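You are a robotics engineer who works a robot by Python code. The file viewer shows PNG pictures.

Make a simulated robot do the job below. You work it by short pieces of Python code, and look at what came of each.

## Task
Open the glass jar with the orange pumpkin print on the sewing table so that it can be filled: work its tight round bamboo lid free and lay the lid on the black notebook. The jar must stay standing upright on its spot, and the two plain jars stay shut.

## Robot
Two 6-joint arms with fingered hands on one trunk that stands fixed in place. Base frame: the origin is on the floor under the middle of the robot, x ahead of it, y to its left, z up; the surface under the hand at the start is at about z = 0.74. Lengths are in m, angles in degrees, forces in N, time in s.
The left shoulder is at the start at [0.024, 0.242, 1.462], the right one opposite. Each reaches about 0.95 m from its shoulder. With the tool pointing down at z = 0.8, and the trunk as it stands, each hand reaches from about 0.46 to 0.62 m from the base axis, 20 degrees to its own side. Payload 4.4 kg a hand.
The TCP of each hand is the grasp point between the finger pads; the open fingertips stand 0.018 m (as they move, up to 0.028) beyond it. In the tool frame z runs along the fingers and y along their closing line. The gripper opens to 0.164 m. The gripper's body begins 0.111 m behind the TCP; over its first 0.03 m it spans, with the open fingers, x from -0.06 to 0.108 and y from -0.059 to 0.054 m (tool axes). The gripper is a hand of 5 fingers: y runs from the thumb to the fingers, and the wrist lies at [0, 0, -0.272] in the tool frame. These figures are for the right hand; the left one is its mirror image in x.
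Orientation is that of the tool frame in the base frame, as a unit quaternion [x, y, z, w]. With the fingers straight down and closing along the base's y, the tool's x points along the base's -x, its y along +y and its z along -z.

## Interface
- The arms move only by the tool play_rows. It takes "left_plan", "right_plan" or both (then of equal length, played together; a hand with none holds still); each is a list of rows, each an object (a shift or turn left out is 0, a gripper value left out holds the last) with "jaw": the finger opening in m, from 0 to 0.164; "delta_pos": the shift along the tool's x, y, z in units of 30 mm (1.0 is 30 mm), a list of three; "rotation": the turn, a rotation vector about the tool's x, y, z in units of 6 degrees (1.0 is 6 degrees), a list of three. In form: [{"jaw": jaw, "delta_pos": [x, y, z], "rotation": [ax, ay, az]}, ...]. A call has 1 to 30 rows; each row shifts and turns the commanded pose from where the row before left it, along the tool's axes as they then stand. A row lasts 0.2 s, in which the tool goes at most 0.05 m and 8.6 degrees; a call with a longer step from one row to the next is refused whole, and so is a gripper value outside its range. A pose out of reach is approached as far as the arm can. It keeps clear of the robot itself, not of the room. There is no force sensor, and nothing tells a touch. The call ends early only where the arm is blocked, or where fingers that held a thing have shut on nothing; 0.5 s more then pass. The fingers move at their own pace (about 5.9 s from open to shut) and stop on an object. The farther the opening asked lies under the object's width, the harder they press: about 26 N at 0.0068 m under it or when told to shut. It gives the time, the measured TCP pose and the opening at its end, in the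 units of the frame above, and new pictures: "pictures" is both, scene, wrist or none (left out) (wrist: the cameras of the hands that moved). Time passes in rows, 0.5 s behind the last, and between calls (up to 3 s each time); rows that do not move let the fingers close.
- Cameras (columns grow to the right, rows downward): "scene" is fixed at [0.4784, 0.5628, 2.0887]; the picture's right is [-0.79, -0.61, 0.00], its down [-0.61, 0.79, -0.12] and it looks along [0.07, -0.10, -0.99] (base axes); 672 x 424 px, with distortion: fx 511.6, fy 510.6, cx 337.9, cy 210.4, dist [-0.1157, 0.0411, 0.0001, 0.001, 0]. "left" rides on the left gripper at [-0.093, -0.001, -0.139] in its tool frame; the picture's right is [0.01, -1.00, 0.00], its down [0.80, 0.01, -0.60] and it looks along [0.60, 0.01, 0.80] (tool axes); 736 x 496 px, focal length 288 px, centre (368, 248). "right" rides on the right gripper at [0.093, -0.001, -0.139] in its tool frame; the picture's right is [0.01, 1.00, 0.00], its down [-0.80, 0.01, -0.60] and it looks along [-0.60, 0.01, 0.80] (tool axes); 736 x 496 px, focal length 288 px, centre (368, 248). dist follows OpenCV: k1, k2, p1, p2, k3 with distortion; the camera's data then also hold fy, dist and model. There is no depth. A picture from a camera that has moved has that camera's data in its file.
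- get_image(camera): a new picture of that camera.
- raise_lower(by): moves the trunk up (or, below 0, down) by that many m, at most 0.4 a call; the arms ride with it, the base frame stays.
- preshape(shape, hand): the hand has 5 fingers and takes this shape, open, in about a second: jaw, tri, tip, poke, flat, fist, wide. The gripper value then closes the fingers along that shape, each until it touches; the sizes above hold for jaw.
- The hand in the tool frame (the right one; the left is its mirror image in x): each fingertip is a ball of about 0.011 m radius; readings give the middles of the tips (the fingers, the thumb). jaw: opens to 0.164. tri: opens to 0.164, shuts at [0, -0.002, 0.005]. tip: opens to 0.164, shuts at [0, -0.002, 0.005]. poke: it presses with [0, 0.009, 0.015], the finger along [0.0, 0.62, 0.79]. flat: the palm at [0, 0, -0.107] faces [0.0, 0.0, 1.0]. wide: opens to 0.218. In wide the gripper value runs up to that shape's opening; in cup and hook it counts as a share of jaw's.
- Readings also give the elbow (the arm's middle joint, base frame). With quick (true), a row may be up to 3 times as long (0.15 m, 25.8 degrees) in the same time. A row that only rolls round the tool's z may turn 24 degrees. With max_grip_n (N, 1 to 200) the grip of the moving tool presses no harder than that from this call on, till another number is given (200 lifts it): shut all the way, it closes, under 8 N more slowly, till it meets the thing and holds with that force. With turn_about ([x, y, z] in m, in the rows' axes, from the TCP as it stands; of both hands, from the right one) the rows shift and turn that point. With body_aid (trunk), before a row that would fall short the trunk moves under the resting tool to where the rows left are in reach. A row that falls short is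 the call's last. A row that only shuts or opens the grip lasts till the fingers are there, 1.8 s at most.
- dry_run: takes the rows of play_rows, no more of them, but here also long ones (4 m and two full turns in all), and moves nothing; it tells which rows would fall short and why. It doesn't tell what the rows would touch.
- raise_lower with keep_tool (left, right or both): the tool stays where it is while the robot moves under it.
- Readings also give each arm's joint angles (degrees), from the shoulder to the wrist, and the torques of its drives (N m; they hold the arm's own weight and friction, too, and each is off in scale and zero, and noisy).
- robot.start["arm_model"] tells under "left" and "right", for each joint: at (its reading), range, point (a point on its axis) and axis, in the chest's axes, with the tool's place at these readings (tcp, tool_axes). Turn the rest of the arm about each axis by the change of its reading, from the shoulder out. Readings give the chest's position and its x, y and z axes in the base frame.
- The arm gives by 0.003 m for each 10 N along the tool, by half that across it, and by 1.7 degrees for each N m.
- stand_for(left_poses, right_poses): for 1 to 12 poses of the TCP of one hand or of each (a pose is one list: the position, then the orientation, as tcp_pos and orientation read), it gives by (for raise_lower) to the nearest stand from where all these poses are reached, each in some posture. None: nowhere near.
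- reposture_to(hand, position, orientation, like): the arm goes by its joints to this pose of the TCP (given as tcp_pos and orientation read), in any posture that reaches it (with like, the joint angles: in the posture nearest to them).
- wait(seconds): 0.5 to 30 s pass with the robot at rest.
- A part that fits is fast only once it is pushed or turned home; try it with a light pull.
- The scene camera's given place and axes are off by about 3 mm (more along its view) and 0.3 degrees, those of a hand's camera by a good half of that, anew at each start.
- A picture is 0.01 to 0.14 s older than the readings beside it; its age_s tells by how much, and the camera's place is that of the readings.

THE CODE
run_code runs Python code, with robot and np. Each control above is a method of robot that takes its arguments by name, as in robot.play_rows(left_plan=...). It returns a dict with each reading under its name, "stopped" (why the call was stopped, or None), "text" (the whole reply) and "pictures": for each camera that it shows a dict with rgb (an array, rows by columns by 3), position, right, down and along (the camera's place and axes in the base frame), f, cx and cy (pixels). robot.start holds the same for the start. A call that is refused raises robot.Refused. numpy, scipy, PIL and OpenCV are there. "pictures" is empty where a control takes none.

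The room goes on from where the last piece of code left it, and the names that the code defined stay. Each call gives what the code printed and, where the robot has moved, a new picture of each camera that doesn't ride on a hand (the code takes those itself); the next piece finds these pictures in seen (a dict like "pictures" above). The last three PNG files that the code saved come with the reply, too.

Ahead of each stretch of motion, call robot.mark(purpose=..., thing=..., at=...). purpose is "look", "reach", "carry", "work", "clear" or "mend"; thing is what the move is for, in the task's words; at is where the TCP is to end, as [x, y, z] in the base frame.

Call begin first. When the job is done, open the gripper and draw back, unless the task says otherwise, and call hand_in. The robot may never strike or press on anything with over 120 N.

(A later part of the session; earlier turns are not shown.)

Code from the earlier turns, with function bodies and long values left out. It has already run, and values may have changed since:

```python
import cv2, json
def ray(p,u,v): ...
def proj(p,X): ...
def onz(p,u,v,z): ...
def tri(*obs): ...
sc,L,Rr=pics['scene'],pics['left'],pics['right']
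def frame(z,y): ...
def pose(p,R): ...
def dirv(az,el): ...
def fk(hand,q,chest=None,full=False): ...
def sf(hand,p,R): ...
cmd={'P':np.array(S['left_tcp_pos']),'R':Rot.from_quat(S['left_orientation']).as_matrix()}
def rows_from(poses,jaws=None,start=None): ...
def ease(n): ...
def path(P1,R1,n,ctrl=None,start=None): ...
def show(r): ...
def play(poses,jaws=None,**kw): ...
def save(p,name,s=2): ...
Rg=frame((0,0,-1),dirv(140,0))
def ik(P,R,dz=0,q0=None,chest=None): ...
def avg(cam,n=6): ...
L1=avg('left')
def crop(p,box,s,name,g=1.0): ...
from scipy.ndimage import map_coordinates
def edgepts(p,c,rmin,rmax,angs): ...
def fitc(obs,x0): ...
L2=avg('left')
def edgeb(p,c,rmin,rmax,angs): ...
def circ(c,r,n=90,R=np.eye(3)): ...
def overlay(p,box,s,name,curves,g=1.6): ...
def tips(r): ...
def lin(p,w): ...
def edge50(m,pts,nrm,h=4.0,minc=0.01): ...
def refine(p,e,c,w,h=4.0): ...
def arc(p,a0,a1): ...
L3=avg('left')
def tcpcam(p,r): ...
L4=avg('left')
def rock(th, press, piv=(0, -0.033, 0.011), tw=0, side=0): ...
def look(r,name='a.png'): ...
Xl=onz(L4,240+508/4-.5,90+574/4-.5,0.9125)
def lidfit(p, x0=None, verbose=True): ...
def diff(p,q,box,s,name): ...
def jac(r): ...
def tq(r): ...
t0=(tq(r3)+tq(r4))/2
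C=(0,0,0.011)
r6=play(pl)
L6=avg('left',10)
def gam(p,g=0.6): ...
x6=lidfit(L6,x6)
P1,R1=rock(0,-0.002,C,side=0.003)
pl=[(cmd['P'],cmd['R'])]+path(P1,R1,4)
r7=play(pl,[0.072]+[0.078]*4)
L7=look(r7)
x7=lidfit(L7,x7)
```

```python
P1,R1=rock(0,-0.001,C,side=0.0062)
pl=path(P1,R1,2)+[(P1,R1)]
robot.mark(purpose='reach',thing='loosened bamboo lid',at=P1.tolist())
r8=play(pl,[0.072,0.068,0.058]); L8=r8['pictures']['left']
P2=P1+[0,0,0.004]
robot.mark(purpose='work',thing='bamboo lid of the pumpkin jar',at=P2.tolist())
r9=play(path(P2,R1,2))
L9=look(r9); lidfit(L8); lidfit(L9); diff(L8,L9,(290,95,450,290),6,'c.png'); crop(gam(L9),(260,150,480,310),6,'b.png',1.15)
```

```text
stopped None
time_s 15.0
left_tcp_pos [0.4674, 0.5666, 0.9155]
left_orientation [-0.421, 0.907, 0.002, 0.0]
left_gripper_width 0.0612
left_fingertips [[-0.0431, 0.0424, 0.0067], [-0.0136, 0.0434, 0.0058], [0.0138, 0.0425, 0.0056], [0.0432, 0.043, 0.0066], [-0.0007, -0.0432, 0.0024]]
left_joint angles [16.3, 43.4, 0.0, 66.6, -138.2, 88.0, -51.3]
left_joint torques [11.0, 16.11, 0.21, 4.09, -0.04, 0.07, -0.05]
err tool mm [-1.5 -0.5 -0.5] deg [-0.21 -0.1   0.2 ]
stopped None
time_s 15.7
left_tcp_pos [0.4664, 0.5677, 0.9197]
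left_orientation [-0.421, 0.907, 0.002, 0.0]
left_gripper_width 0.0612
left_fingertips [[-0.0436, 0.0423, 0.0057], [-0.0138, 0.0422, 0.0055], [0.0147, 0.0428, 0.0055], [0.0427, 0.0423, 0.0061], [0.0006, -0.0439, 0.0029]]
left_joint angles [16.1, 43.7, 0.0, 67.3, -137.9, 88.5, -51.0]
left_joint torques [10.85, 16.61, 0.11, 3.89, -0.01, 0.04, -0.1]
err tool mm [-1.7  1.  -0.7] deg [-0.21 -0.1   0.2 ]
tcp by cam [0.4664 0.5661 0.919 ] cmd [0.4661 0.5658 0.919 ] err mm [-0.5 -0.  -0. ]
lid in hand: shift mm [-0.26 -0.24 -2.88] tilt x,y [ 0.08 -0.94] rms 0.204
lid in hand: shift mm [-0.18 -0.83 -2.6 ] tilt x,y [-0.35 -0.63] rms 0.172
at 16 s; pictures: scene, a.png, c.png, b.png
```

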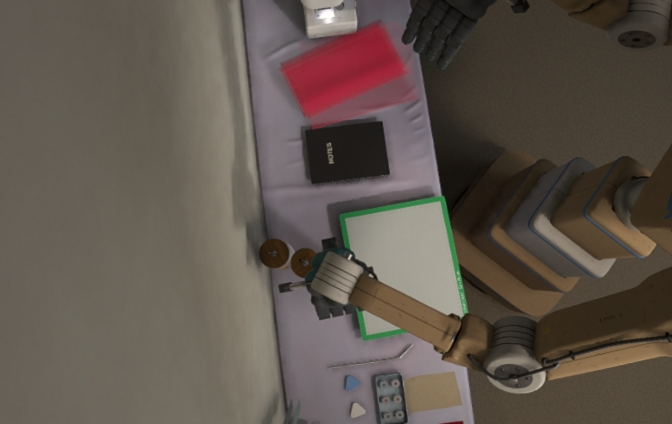

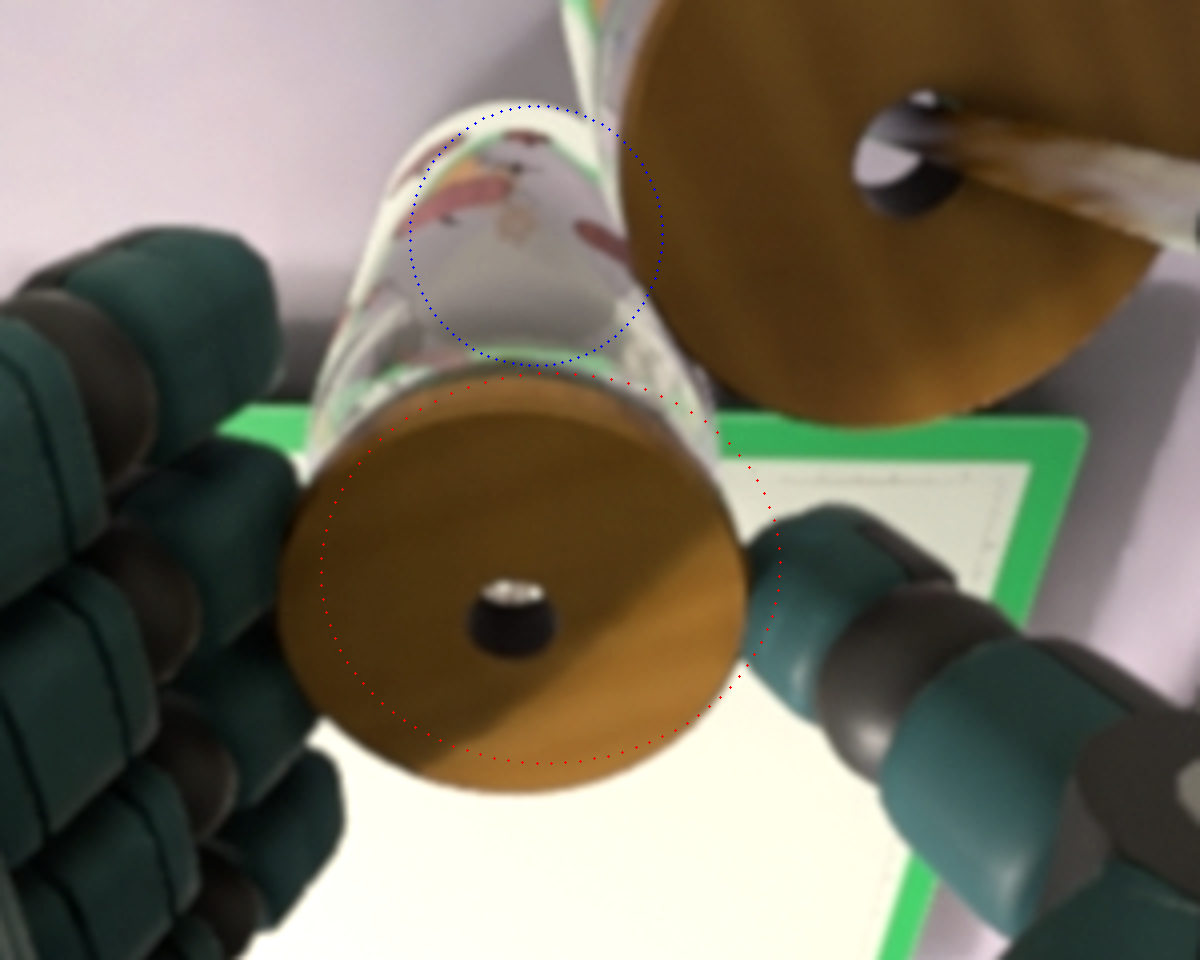

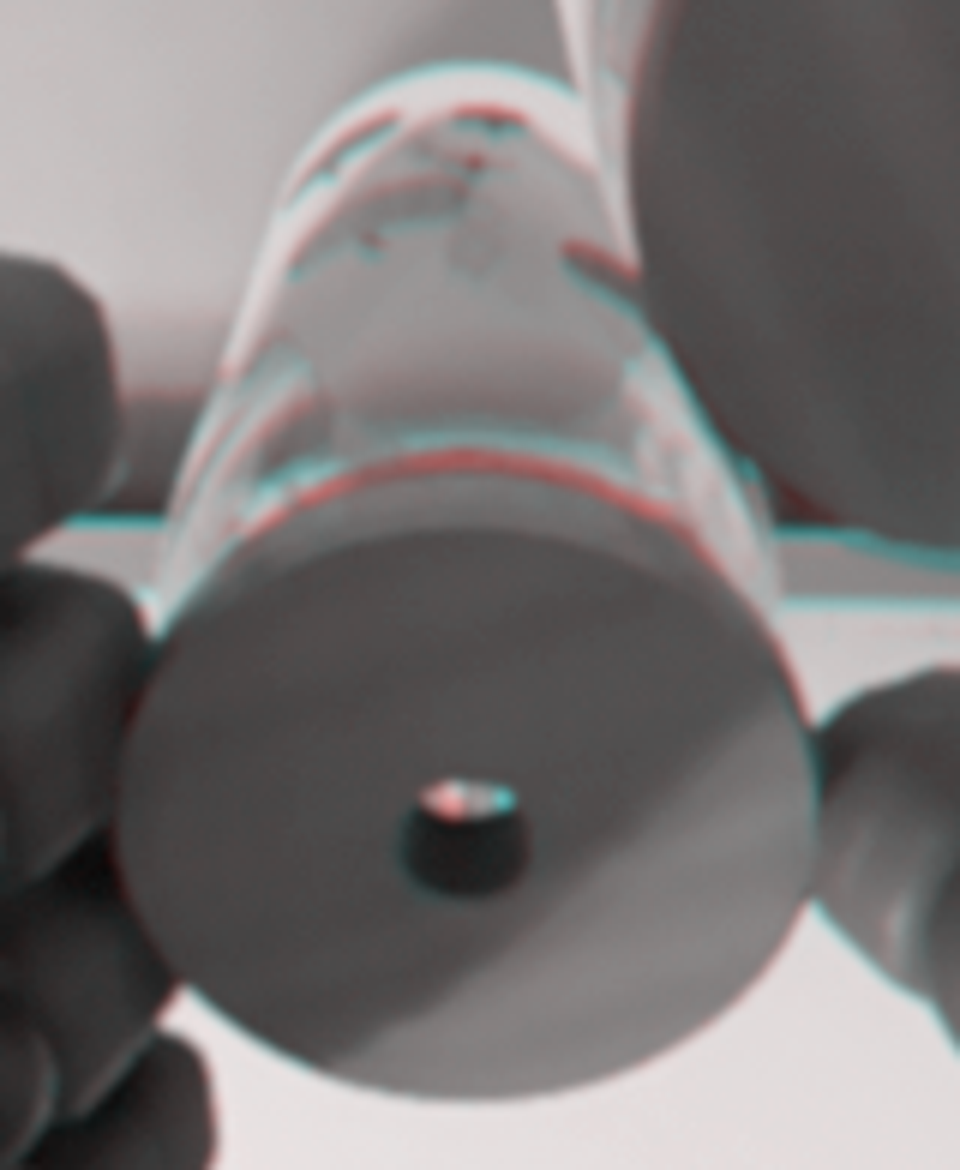

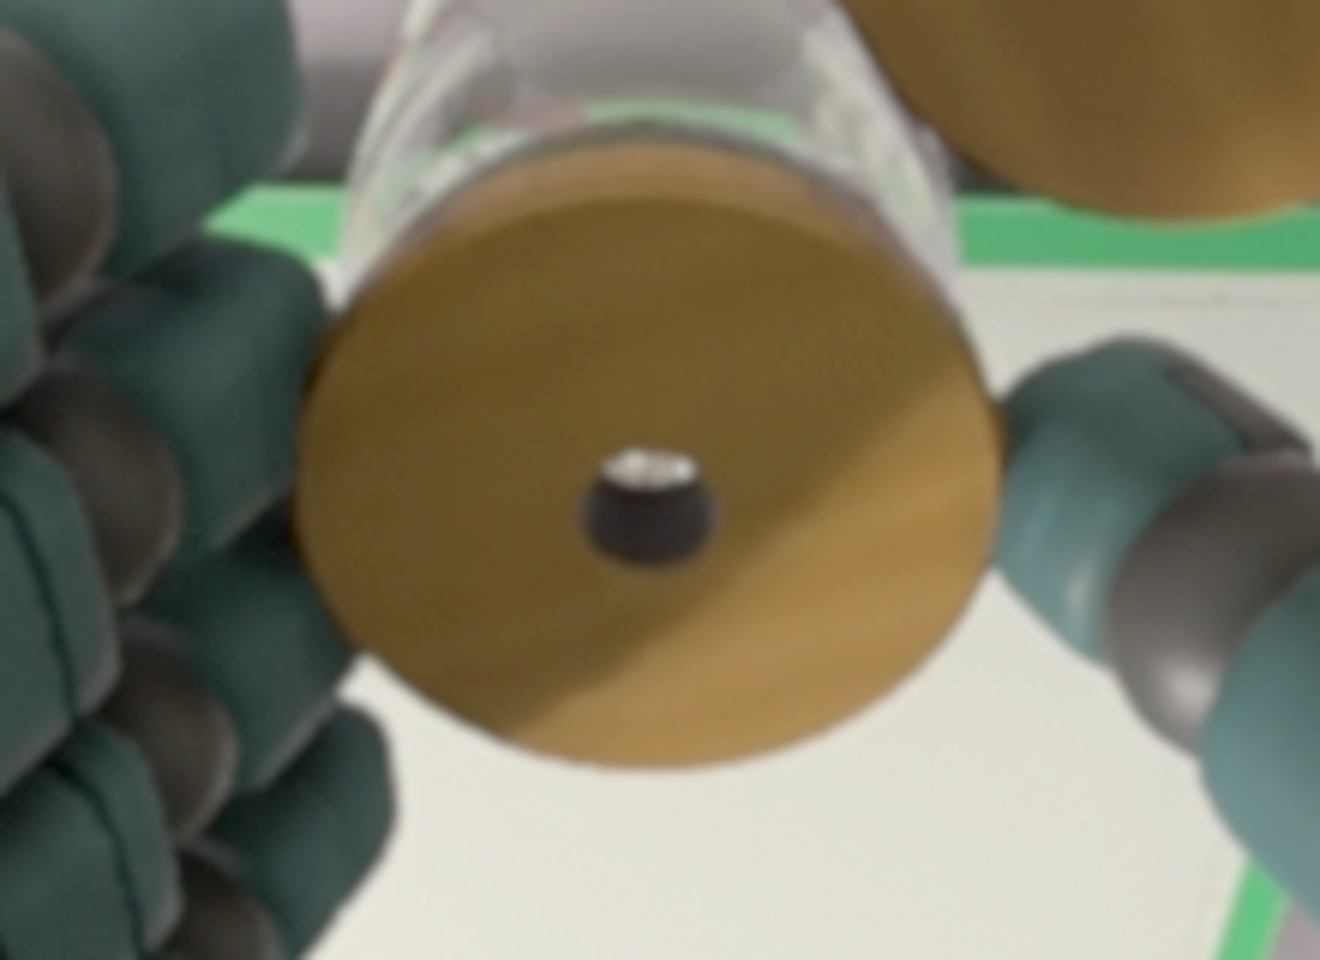

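```python
nb=[onz(L2,u/2,v/2,0.751) for u,v in [(1190,242),(1450,262),(1233,544)]]; print(nb,(nb[0]+nb[2])/2)
print('machine',tri((sc,714/2,60/2),(Rr,724/2,460/2)),onz(sc,345,3,1.0))
from scipy.interpolate import BPoly
P0=cmd['P'].copy(); N=np.array([0.637,0.295,0.935])
cp=np.array([P0,P0+[0,0,0.05],P0+[-0.002,-0.004,0.085],[0.52,0.40,0.985],[0.63,0.305,0.975],N])
B=BPoly(cp[:,None,:],[0,1]); ts=np.linspace(0,1,500); pts=B(ts); sl=np.r_[0,np.cumsum(np.linalg.norm(np.diff(pts,axis=0),axis=1))]
pl=[(B(np.interp(s*sl[-1],sl,ts)),Rg) for s in ease(17)]
print(np.array([p for p,_ in pl]))
print(robot.dry_run(left_plan=rows_from(pl))['text'])
for dz,z in [(0,0.935),(-0.14,0.795),(-0.14,0.76),(-0.14,0.88)]: print(ik(np.array([0.637,0.295,z]),Rg,dz))
```

```text
[array([0.6654, 0.4134, 0.751 ]), array([0.7704, 0.3088, 0.751 ]), array([0.6257, 0.1594, 0.751 ])] [0.6456 0.2864 0.751 ]
machine (array([0.846 , 0.0009, 0.7556]), [0.0002, 0.0002]) [0.8415 0.067  1.    ]
[[0.466  0.5658 0.9227]
 [0.4661 0.5653 0.9332]
 [0.467  0.5619 0.9491]
 [0.4715 0.5494 0.9655]
 [0.4805 0.528  0.9759]
 [0.4925 0.5026 0.9811]
 [0.5068 0.4752 0.9831]
 [0.5227 0.4472 0.9829]
 [0.5398 0.4193 0.981 ]
 [0.5575 0.3926 0.9778]
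 [0.5753 0.3677 0.9735]
 [0.5926 0.3454 0.9682]
 [0.6083 0.3264 0.9619]
 [0.6217 0.3115 0.9545]
 [0.6313 0.3012 0.9462]
 [0.6361 0.2961 0.9384]
 [0.637  0.295  0.935 ]]
every row is in reach
left fingertips at the last pose, as now bent (base frame): [[0.634, 0.355, 0.928], [0.615, 0.333, 0.928], [0.597, 0.312, 0.928], [0.578, 0.29, 0.928], [0.672, 0.267, 0.931]]
(array([  44.4,   15. ,    0. ,   45.7, -163.3,   89.7,  -38.5]), 0.0194)
(array([  44.4,   15. ,    0. ,   45.8, -163.3,   89.7,  -38.5]), 0.0183)
(array([  46.2,   14.2,    0. ,   36.3, -163.5,   82.3,  -40.1]), 0.0218)
(array([  44.9,   17. ,    0. ,   59.4, -162.3,  103.6,  -35.5]), 0.0034)
at 16 s; pictures: scene
```

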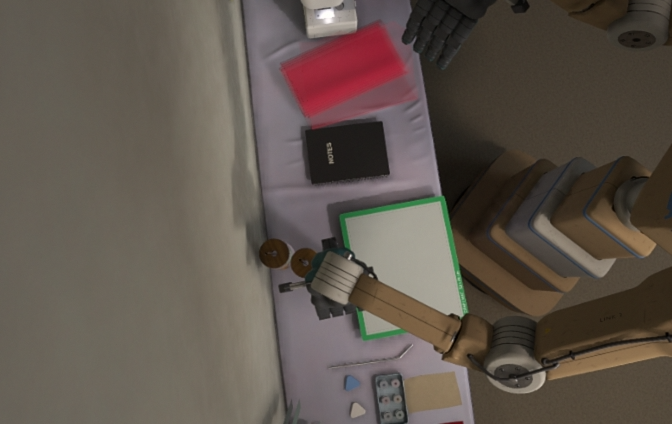

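```python
N=np.array([0.640,0.302,0.935])
cp=np.array([P0,P0+[0,0,0.05],P0+[-0.002,-0.004,0.085],[0.52,0.405,0.985],[0.633,0.312,0.975],N])
B=BPoly(cp[:,None,:],[0,1]); pts=B(ts); sl=np.r_[0,np.cumsum(np.linalg.norm(np.diff(pts,axis=0),axis=1))]
pl=[(B(np.interp(s*sl[-1],sl,ts)),Rg) for s in ease(17)]
robot.mark(purpose='carry',thing='bamboo lid to the black notebook',at=[0.640,0.302,0.77])
r10=play(pl)
L10=avg('left'); save(L10,'l10.png'); lidfit(L10); print(tcpcam(L10,r10))
sc10=avg('scene',4); crop(sc10,(240,90,640,350),3,'s.png',1.3)
```

```text
stopped None
time_s 19.5
left_tcp_pos [0.6432, 0.3021, 0.9341]
left_orientation [-0.421, 0.907, -0.002, -0.003]
left_gripper_width 0.0612
left_fingertips [[-0.0436, 0.0423, 0.0057], [-0.0138, 0.0422, 0.0055], [0.0147, 0.0428, 0.0055], [0.0427, 0.0423, 0.0061], [0.0006, -0.0439, 0.0029]]
left_joint angles [45.1, 15.5, 0.0, 44.5, -163.8, 89.1, -39.2]
left_joint torques [17.43, 7.52, -0.01, 5.68, 0.04, -0.02, -0.11]
err tool mm [-2.1 -2.4  0.9] deg [0.06 0.41 0.2 ]
lid in hand: shift mm [ 0.08 -0.65 -2.46] tilt x,y [ 0.19 -0.73] rms 0.154
[0.6409 0.301  0.9349]
at 20 s; pictures: scene, l10.png, s.png
```

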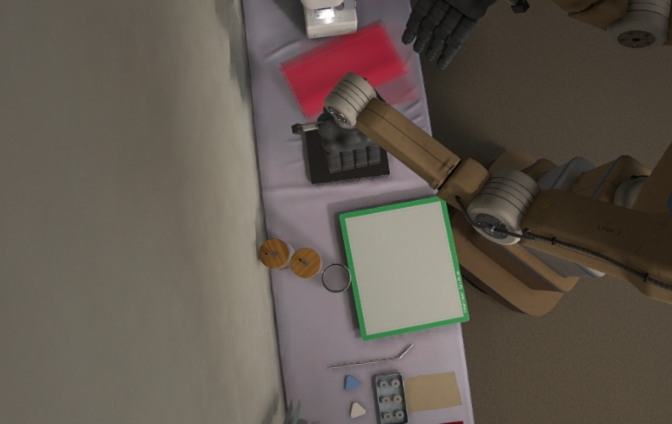

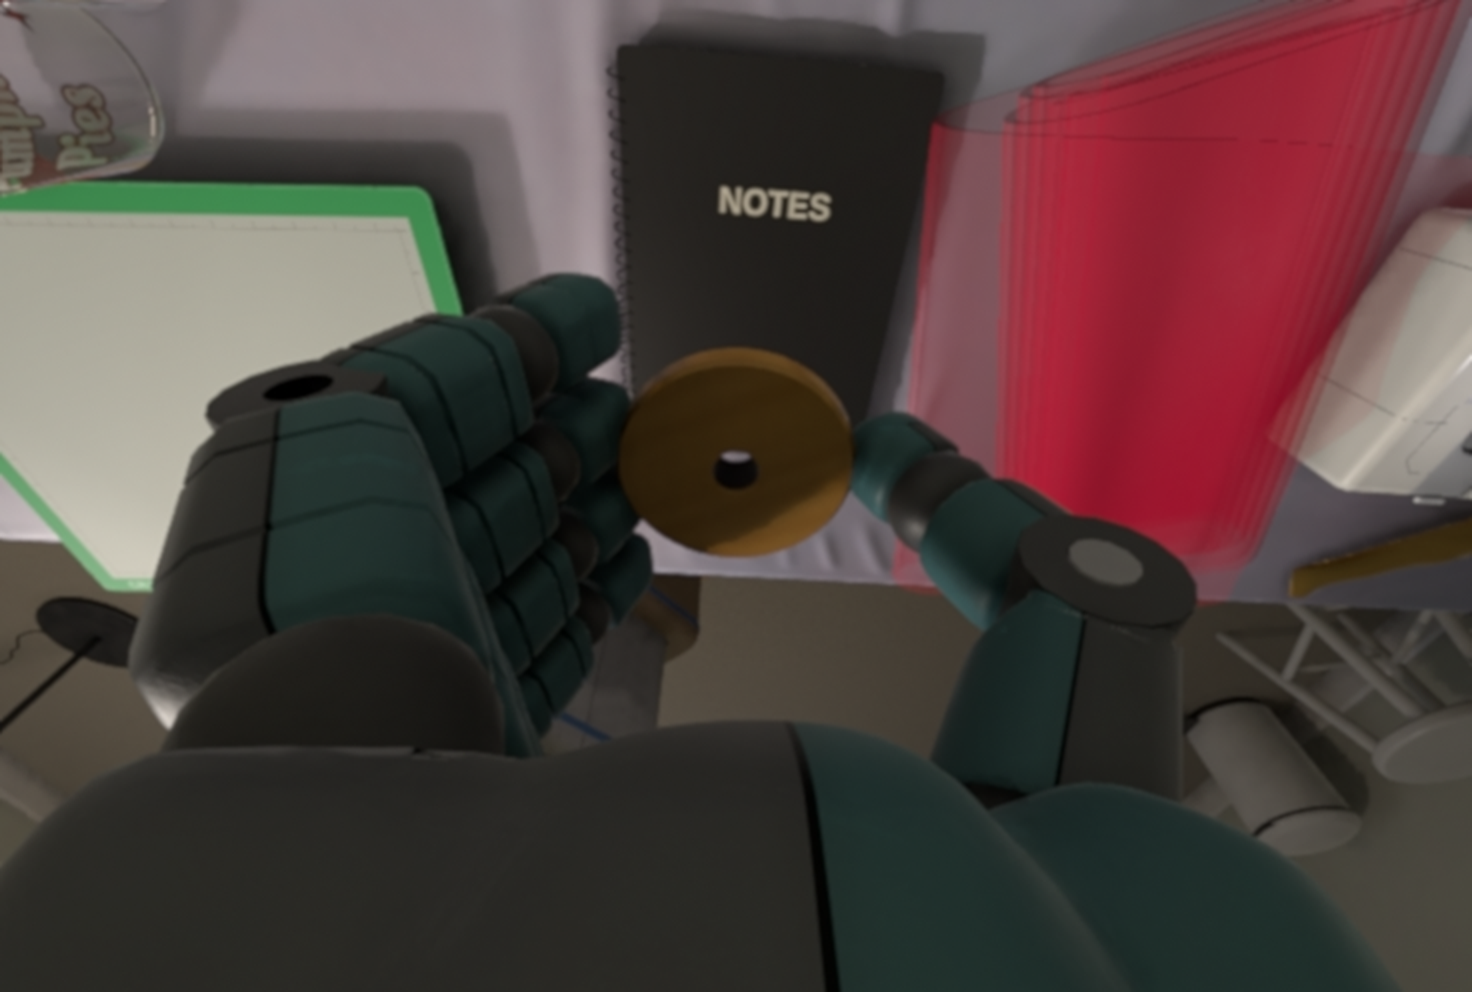

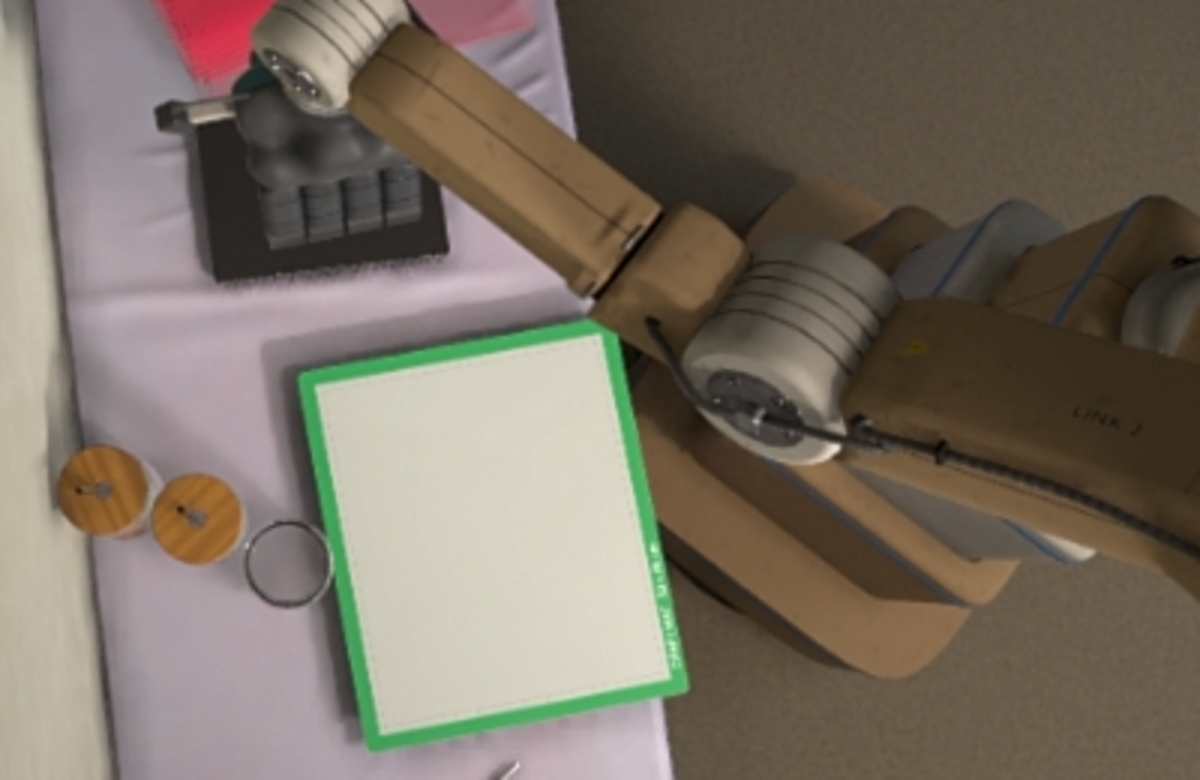

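```python
def textc(p,box):
    m=lin(p,[1,1,1])[box[1]:box[3],box[0]:box[2]]; m=np.clip(m-np.percentile(m,30)-0.02,0,None)
    v,u=np.mgrid[box[1]:box[3],box[0]:box[2]]; return (p,(m*u).sum()/m.sum(),(m*v).sum()/m.sum())
o2=textc(L2,(600,165,662,192)); o10=textc(L10,(350,86,425,118)); o1=textc(L1,(575,147,630,172))
print('text',tri(o2,o10),tri(o1,o10))
print('far-left',tri((L2,1190/2,242/2),(L10,619/2,45/2)),'far-right',tri((L2,1450/2,262/2),(L10,945/2,73/2)))
zt=tri(o2,o10)[0][2]
assert zt<0.765
robot.mark(purpose='carry',thing='bamboo lid to the black notebook',at=[0.640,0.302,float(zt+0.017)])
r11=robot.raise_lower(by=-0.14); cmd['P']=cmd['P']+[0,0,-0.14]; show(r11); print(r11['right_tcp_pos'],r11['chest position'])
L11=avg('left'); save(L11,'l11.png'); lidfit(L11); print(tcpcam(L11,r11))
```

```text
text (array([0.6789, 0.3173, 0.7536]), [0.0005, 0.0005]) (array([0.6787, 0.3171, 0.7525]), [0.0004, 0.0004])
far-left (array([0.6664, 0.4106, 0.7473]), [0.0006, 0.0006]) far-right (array([0.7709, 0.3069, 0.7495]), [0.0007, 0.0007])
stopped None
time_s 21.8
left_tcp_pos [0.6406, 0.303, 0.7956]
left_orientation [-0.421, 0.907, -0.002, -0.003]
left_gripper_width 0.0612
left_fingertips [[-0.0436, 0.0423, 0.0057], [-0.0138, 0.0422, 0.0055], [0.0147, 0.0428, 0.0055], [0.0427, 0.0423, 0.0061], [0.0006, -0.0439, 0.0029]]
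left_joint angles [45.1, 15.7, 0.0, 45.2, -163.6, 89.4, -39.1]
left_joint torques [18.09, 6.87, 0.08, 5.35, -0.02, -0.04, -0.14]
err tool mm [-1.2  0.2 -0.6] deg [0.06 0.41 0.2 ]
[0.6046, 0.0114, 0.9906] [0.0122, 0.0025, 1.3195]
lid in hand: shift mm [-0.94 -0.62 -3.97] tilt x,y [ 0.38 -0.89] rms 0.399
[0.6404 0.3006 0.7948]
at 22 s; pictures: scene, l11.png
```

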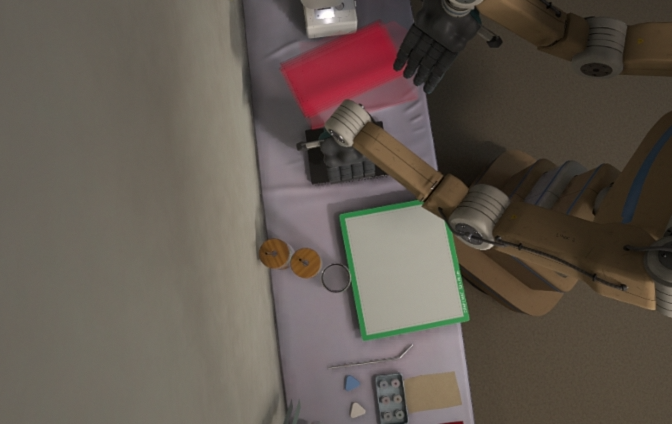

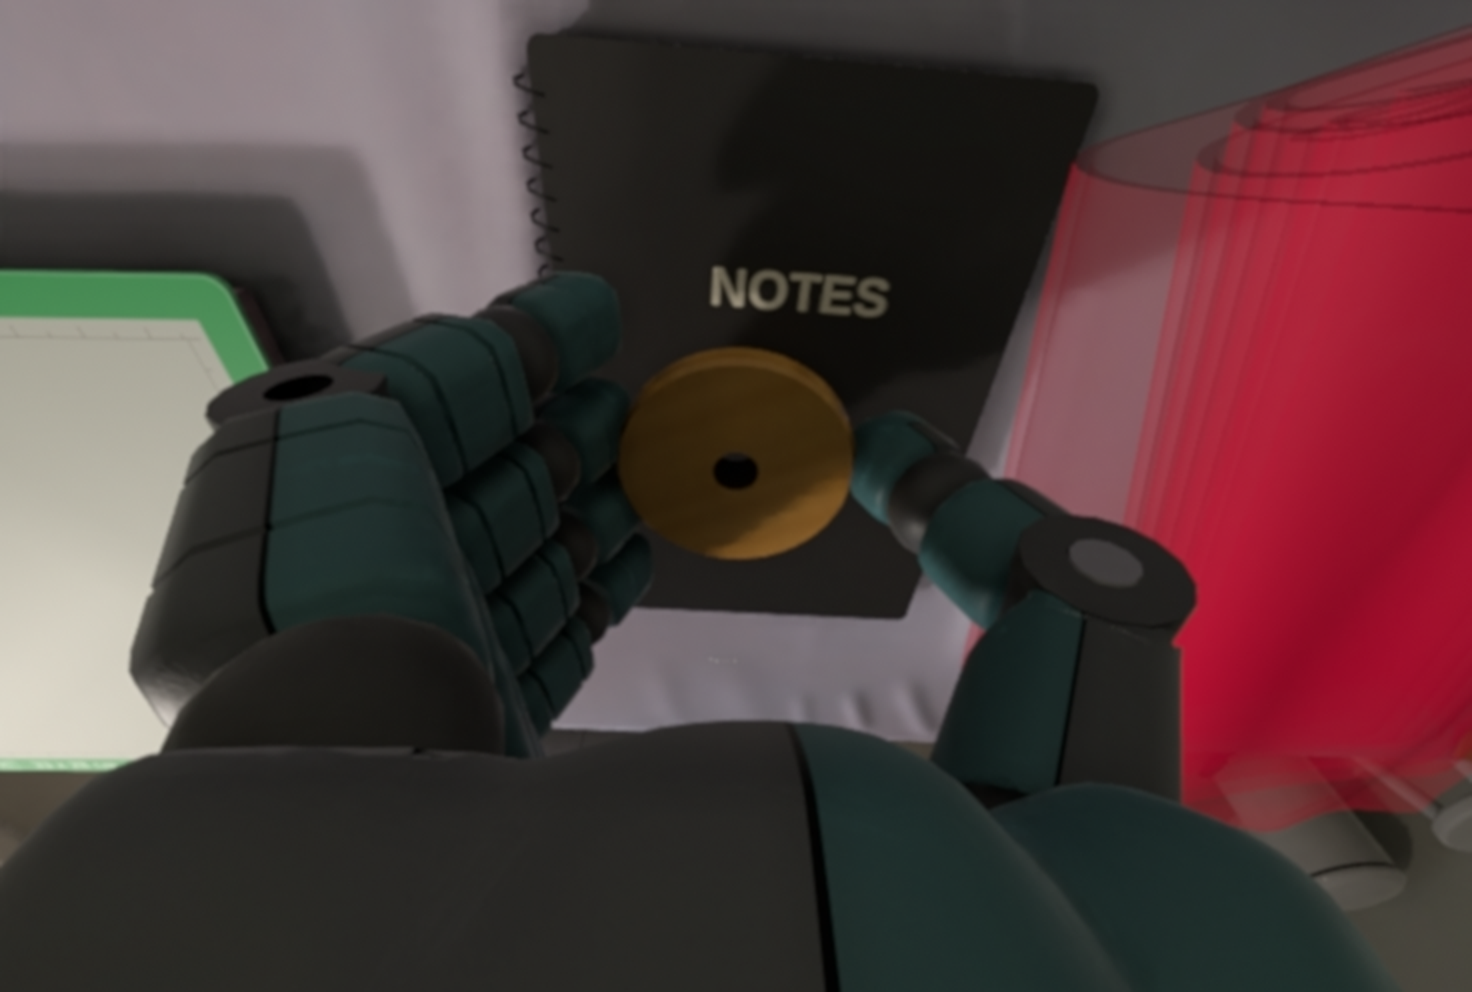

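```python
o11=textc(L11,(345,125,455,165)); a=tri(o2,o11); print(a,tri(o1,o11))
zt=(a[0][2]+0.7525)/2
P=np.array([0.640,0.3025,zt+0.0165]); print(P)
pl=path(P,Rg,5)
d=robot.dry_run(left_plan=rows_from(pl))['text']; print(d)
assert d.startswith('every row') and 0.748<zt<0.756
robot.mark(purpose='carry',thing='bamboo lid to the black notebook',at=P.tolist())
r12=play(pl)
L12=avg('left'); crop(gam(L12),(200,100,560,340),4,'a.png',1.2); print(tcpcam(L12,r12))
```

```text
(array([0.6763, 0.3221, 0.759 ]), [0.001, 0.001]) (array([0.6761, 0.3219, 0.759 ]), [0.0008, 0.0008])
[0.64   0.3025 0.7723]
every row is in reach
left fingertips at the last pose, as now bent (base frame): [[0.637, 0.363, 0.766], [0.618, 0.341, 0.766], [0.6, 0.319, 0.766], [0.581, 0.297, 0.766], [0.675, 0.275, 0.769]]
stopped None
time_s 23.2
left_tcp_pos [0.6411, 0.303, 0.7709]
left_orientation [-0.421, 0.907, -0.002, -0.003]
left_gripper_width 0.0612
left_fingertips [[-0.0436, 0.0423, 0.0057], [-0.0138, 0.0422, 0.0055], [0.0147, 0.0428, 0.0055], [0.0427, 0.0423, 0.0061], [0.0006, -0.0439, 0.0029]]
left_joint angles [46.1, 15.2, 0.0, 39.5, -164.0, 84.6, -40.1]
left_joint torques [17.36, 6.57, -0.01, 4.92, -0.09, -0.14, -0.04]
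err tool mm [-1.1 -0.5  1.4] deg [0.06 0.41 0.2 ]
[0.64   0.302  0.7723]
at 23 s; pictures: scene, a.png
```

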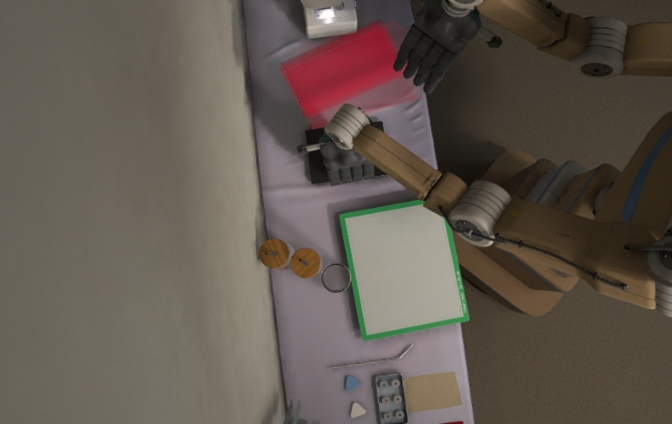

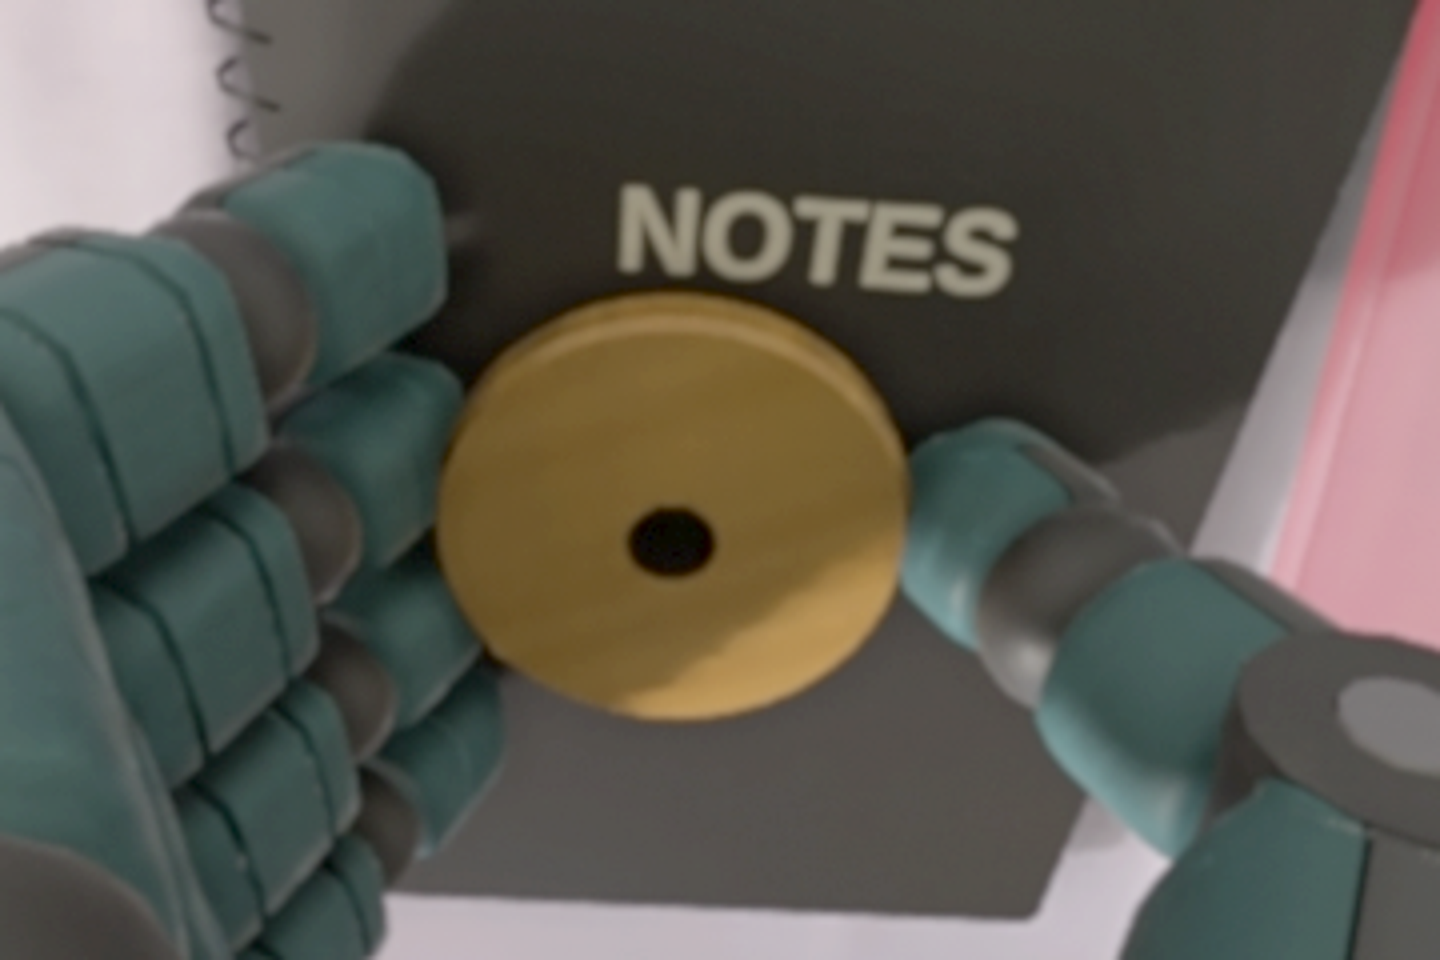

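```python
def rect(p,z):
    a=np.arange(-0.04,0.04,0.0002); b=np.arange(-0.011,0.014,0.0002); A,Bq=np.meshgrid(a,b)
    X=np.array([0.6789,0.3173,z])+A[...,None]*dirv(-45,0)+Bq[...,None]*dirv(45,0)
    uv=proj(p,X.reshape(-1,3)); m=p['rgb'].astype(float)[...,2]
    return map_coordinates(m,[uv[:,1],uv[:,0]],order=3).reshape(A.shape).astype(np.float32)
for z in [0.749,0.752,0.755]:
    a=rect(L10,z); out=[]
    for p in (L11,L12):
        b=cv2.GaussianBlur(rect(p,z),(0,0),3); W=np.eye(2,3,dtype=np.float32)
        try:
            cc,W=cv2.findTransformECC(a,b,W,cv2.MOTION_AFFINE,(3,200,1e-6),None,9); out.append((round(cc,3),W.round(4).tolist()))
        except Exception as e: out.append('fail')
    print(z,out)
```

```text
0.749 [(0.93, [[0.9959999918937683, 0.00039999998989515007, 5.516600131988525], [0.006800000090152025, 0.9724000096321106, -4.444399833679199]]), (0.979, [[0.9988999962806702, -0.004600000102072954, 2.459199905395508], [-0.0015999999595806003, 0.9702000021934509, -1.3601000308990479]])]
0.752 [(0.93, [[0.9889000058174133, -0.00019999999494757503, 6.081900119781494], [0.006800000090152025, 0.9649999737739563, -1.976699948310852]]), (0.979, [[0.9894999861717224, -0.0044999998062849045, 3.1315999031066895], [-0.0015999999595806003, 0.961899995803833, 1.8212000131607056]])]
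0.755 [(0.93, [[0.9815999865531921, -0.0008999999845400453, 6.670100212097168], [0.006800000090152025, 0.9578999876976013, 0.5037000179290771]]), (0.98, [[0.9799000024795532, -0.004399999976158142, 3.8192999362945557], [-0.0015999999595806003, 0.953000009059906, 5.112299919128418]])]
at 23 s; pictures: none, as the robot has not moved
```

```python
P=np.array([0.640,0.3035,0.7675])
robot.mark(purpose='carry',thing='bamboo lid to the black notebook',at=P.tolist())
r13=play(path(P,Rg,2))
assert r13['stopped'] is None
U=np.array([0.585,0.335,0.90])
pl=[(P,Rg)]+path(U,Rg,8,ctrl=[0.640,0.305,0.87])
jw=[0.085]+[0.088,0.092,0.097,0.102,0.107,0.112,0.116,0.12]
d=robot.dry_run(left_plan=rows_from(pl,jw))['text']; print(d)
assert d.startswith('every row')
robot.mark(purpose='clear',thing='bamboo lid on the black notebook',at=U.tolist())
r14=play(pl,jw)
L14=avg('left'); save(L14,'l14.png'); R14=avg('right',3); save(R14,'r14.png')
sc14=avg('scene',4); crop(sc14,(240,90,500,350),4,'s.png',1.3)
```

```text
stopped None
time_s 24.1
left_tcp_pos [0.6413, 0.303, 0.7706]
left_orientation [-0.422, 0.907, -0.001, -0.001]
left_gripper_width 0.0616
left_fingertips [[-0.0436, 0.0423, 0.0057], [-0.0138, 0.0422, 0.0055], [0.0147, 0.0428, 0.0055], [0.0427, 0.0423, 0.0061], [0.0006, -0.0439, 0.0029]]
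left_joint angles [46.5, 15.2, 0.0, 38.4, -164.1, 84.0, -40.2]
left_joint torques [14.61, 6.91, -0.01, 3.27, -0.2, -0.6, -0.07]
err tool mm [-0.5 -1.3 -3.1] deg [0.06 0.15 0.1 ]
every row is in reach
left fingertips at the last pose, as now bent (base frame): [[0.582, 0.396, 0.894], [0.563, 0.373, 0.894], [0.545, 0.352, 0.894], [0.526, 0.33, 0.894], [0.62, 0.307, 0.897]]
stopped None
time_s 27.4
left_tcp_pos [0.5856, 0.3363, 0.8996]
left_orientation [-0.421, 0.907, 0.001, -0.001]
left_gripper_width 0.1192
left_fingertips [[-0.0421, 0.0707, 0.0059], [-0.0142, 0.0719, 0.0057], [0.0137, 0.0708, 0.0062], [0.0431, 0.0705, 0.0064], [0.0003, -0.0726, 0.0036]]
left_joint angles [36.2, 22.9, 0.0, 77.1, -156.7, 112.0, -34.3]
left_joint torques [15.89, 7.72, -0.22, 4.83, -0.03, 0.17, -0.12]
err tool mm [-1.4  0.4  0.4] deg [-0.15  0.06  0.2 ]
at 27 s; pictures: scene, l14.png, r14.png, s.png
```

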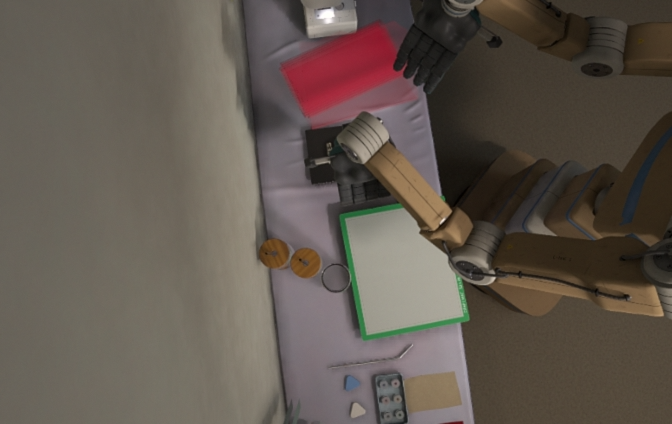

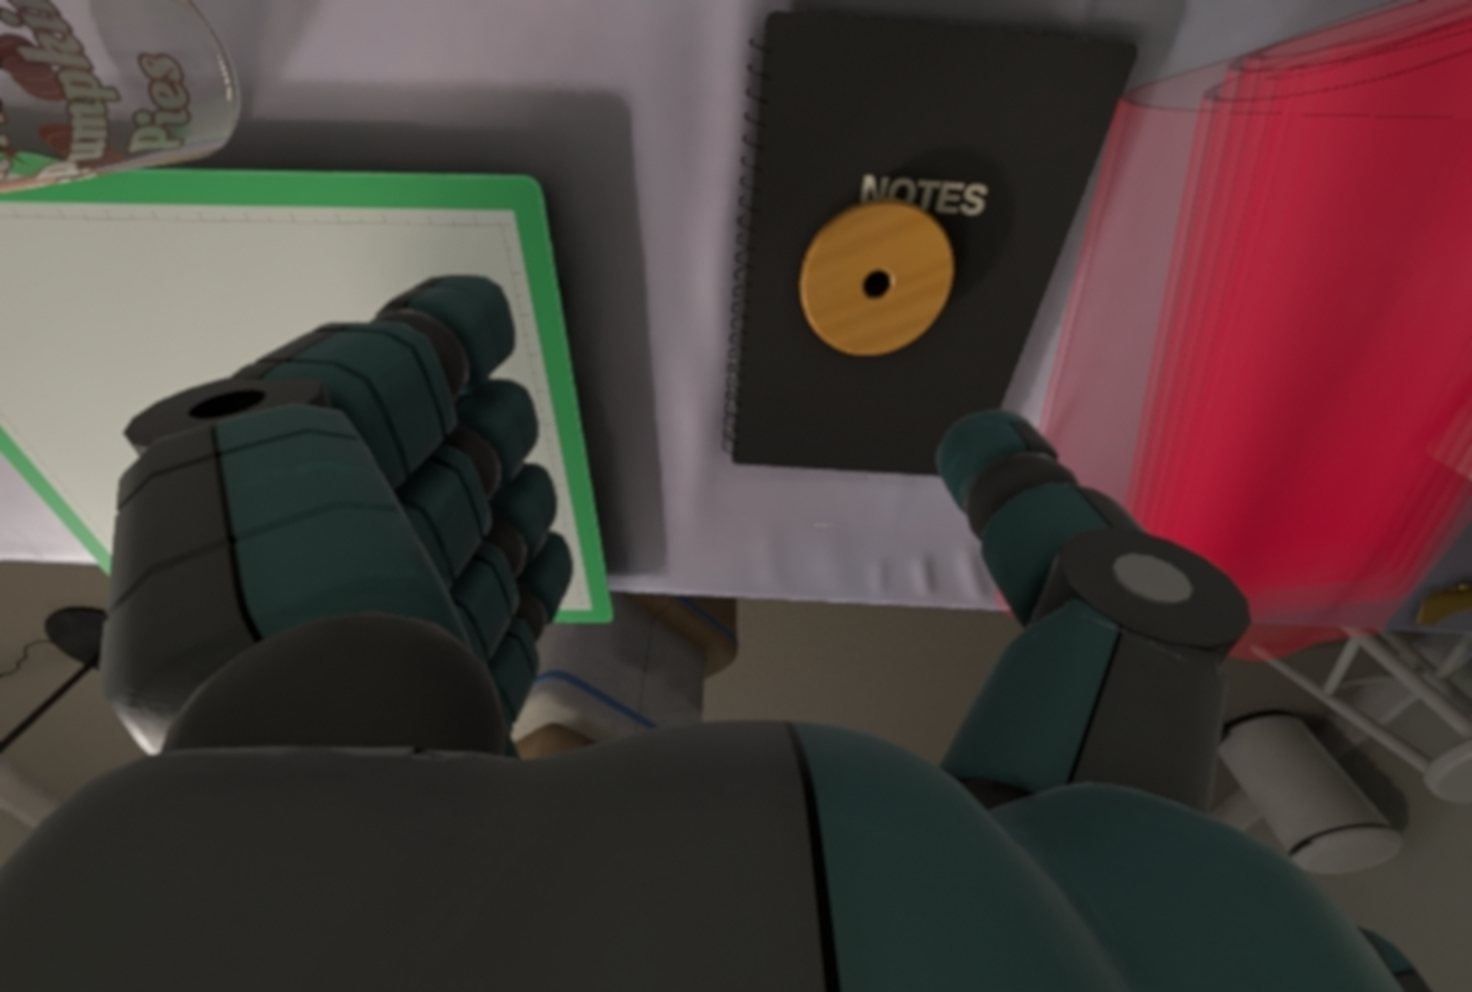

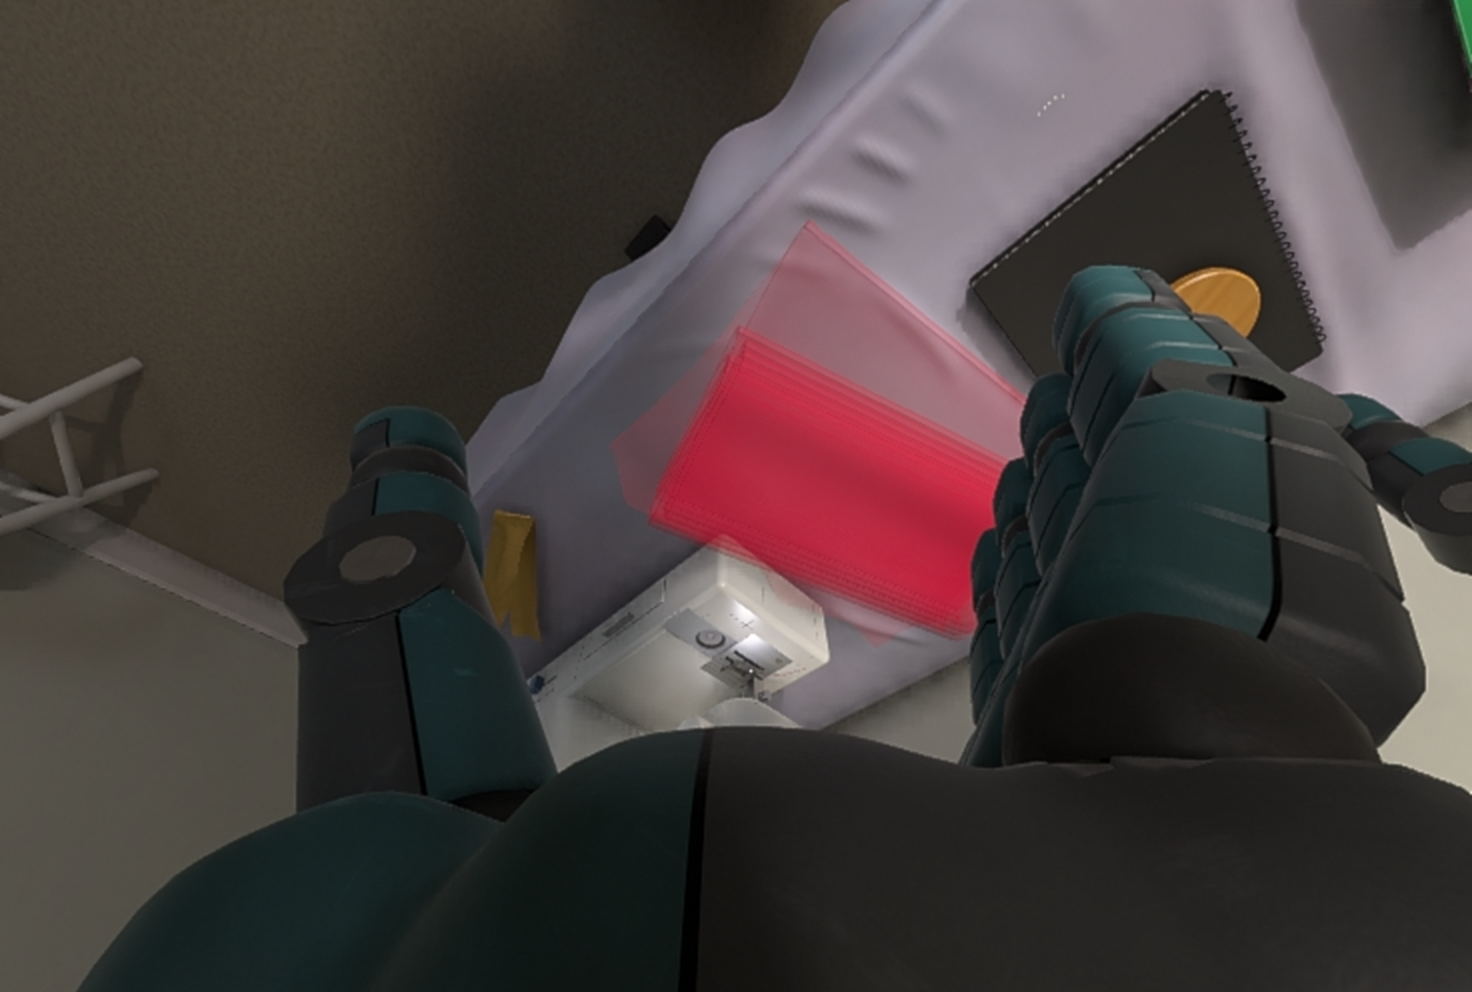

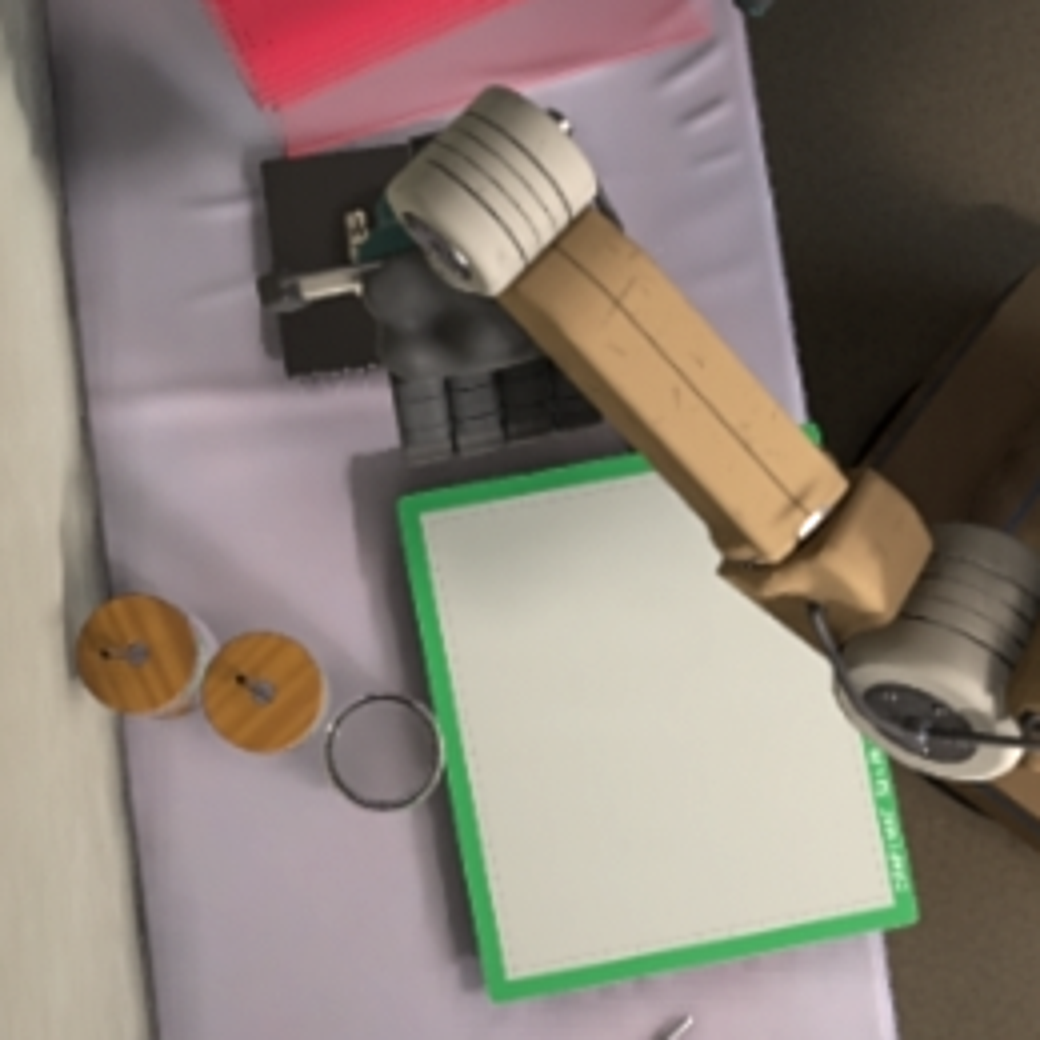

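Request:
hand_in()

```text
Handed in.
```

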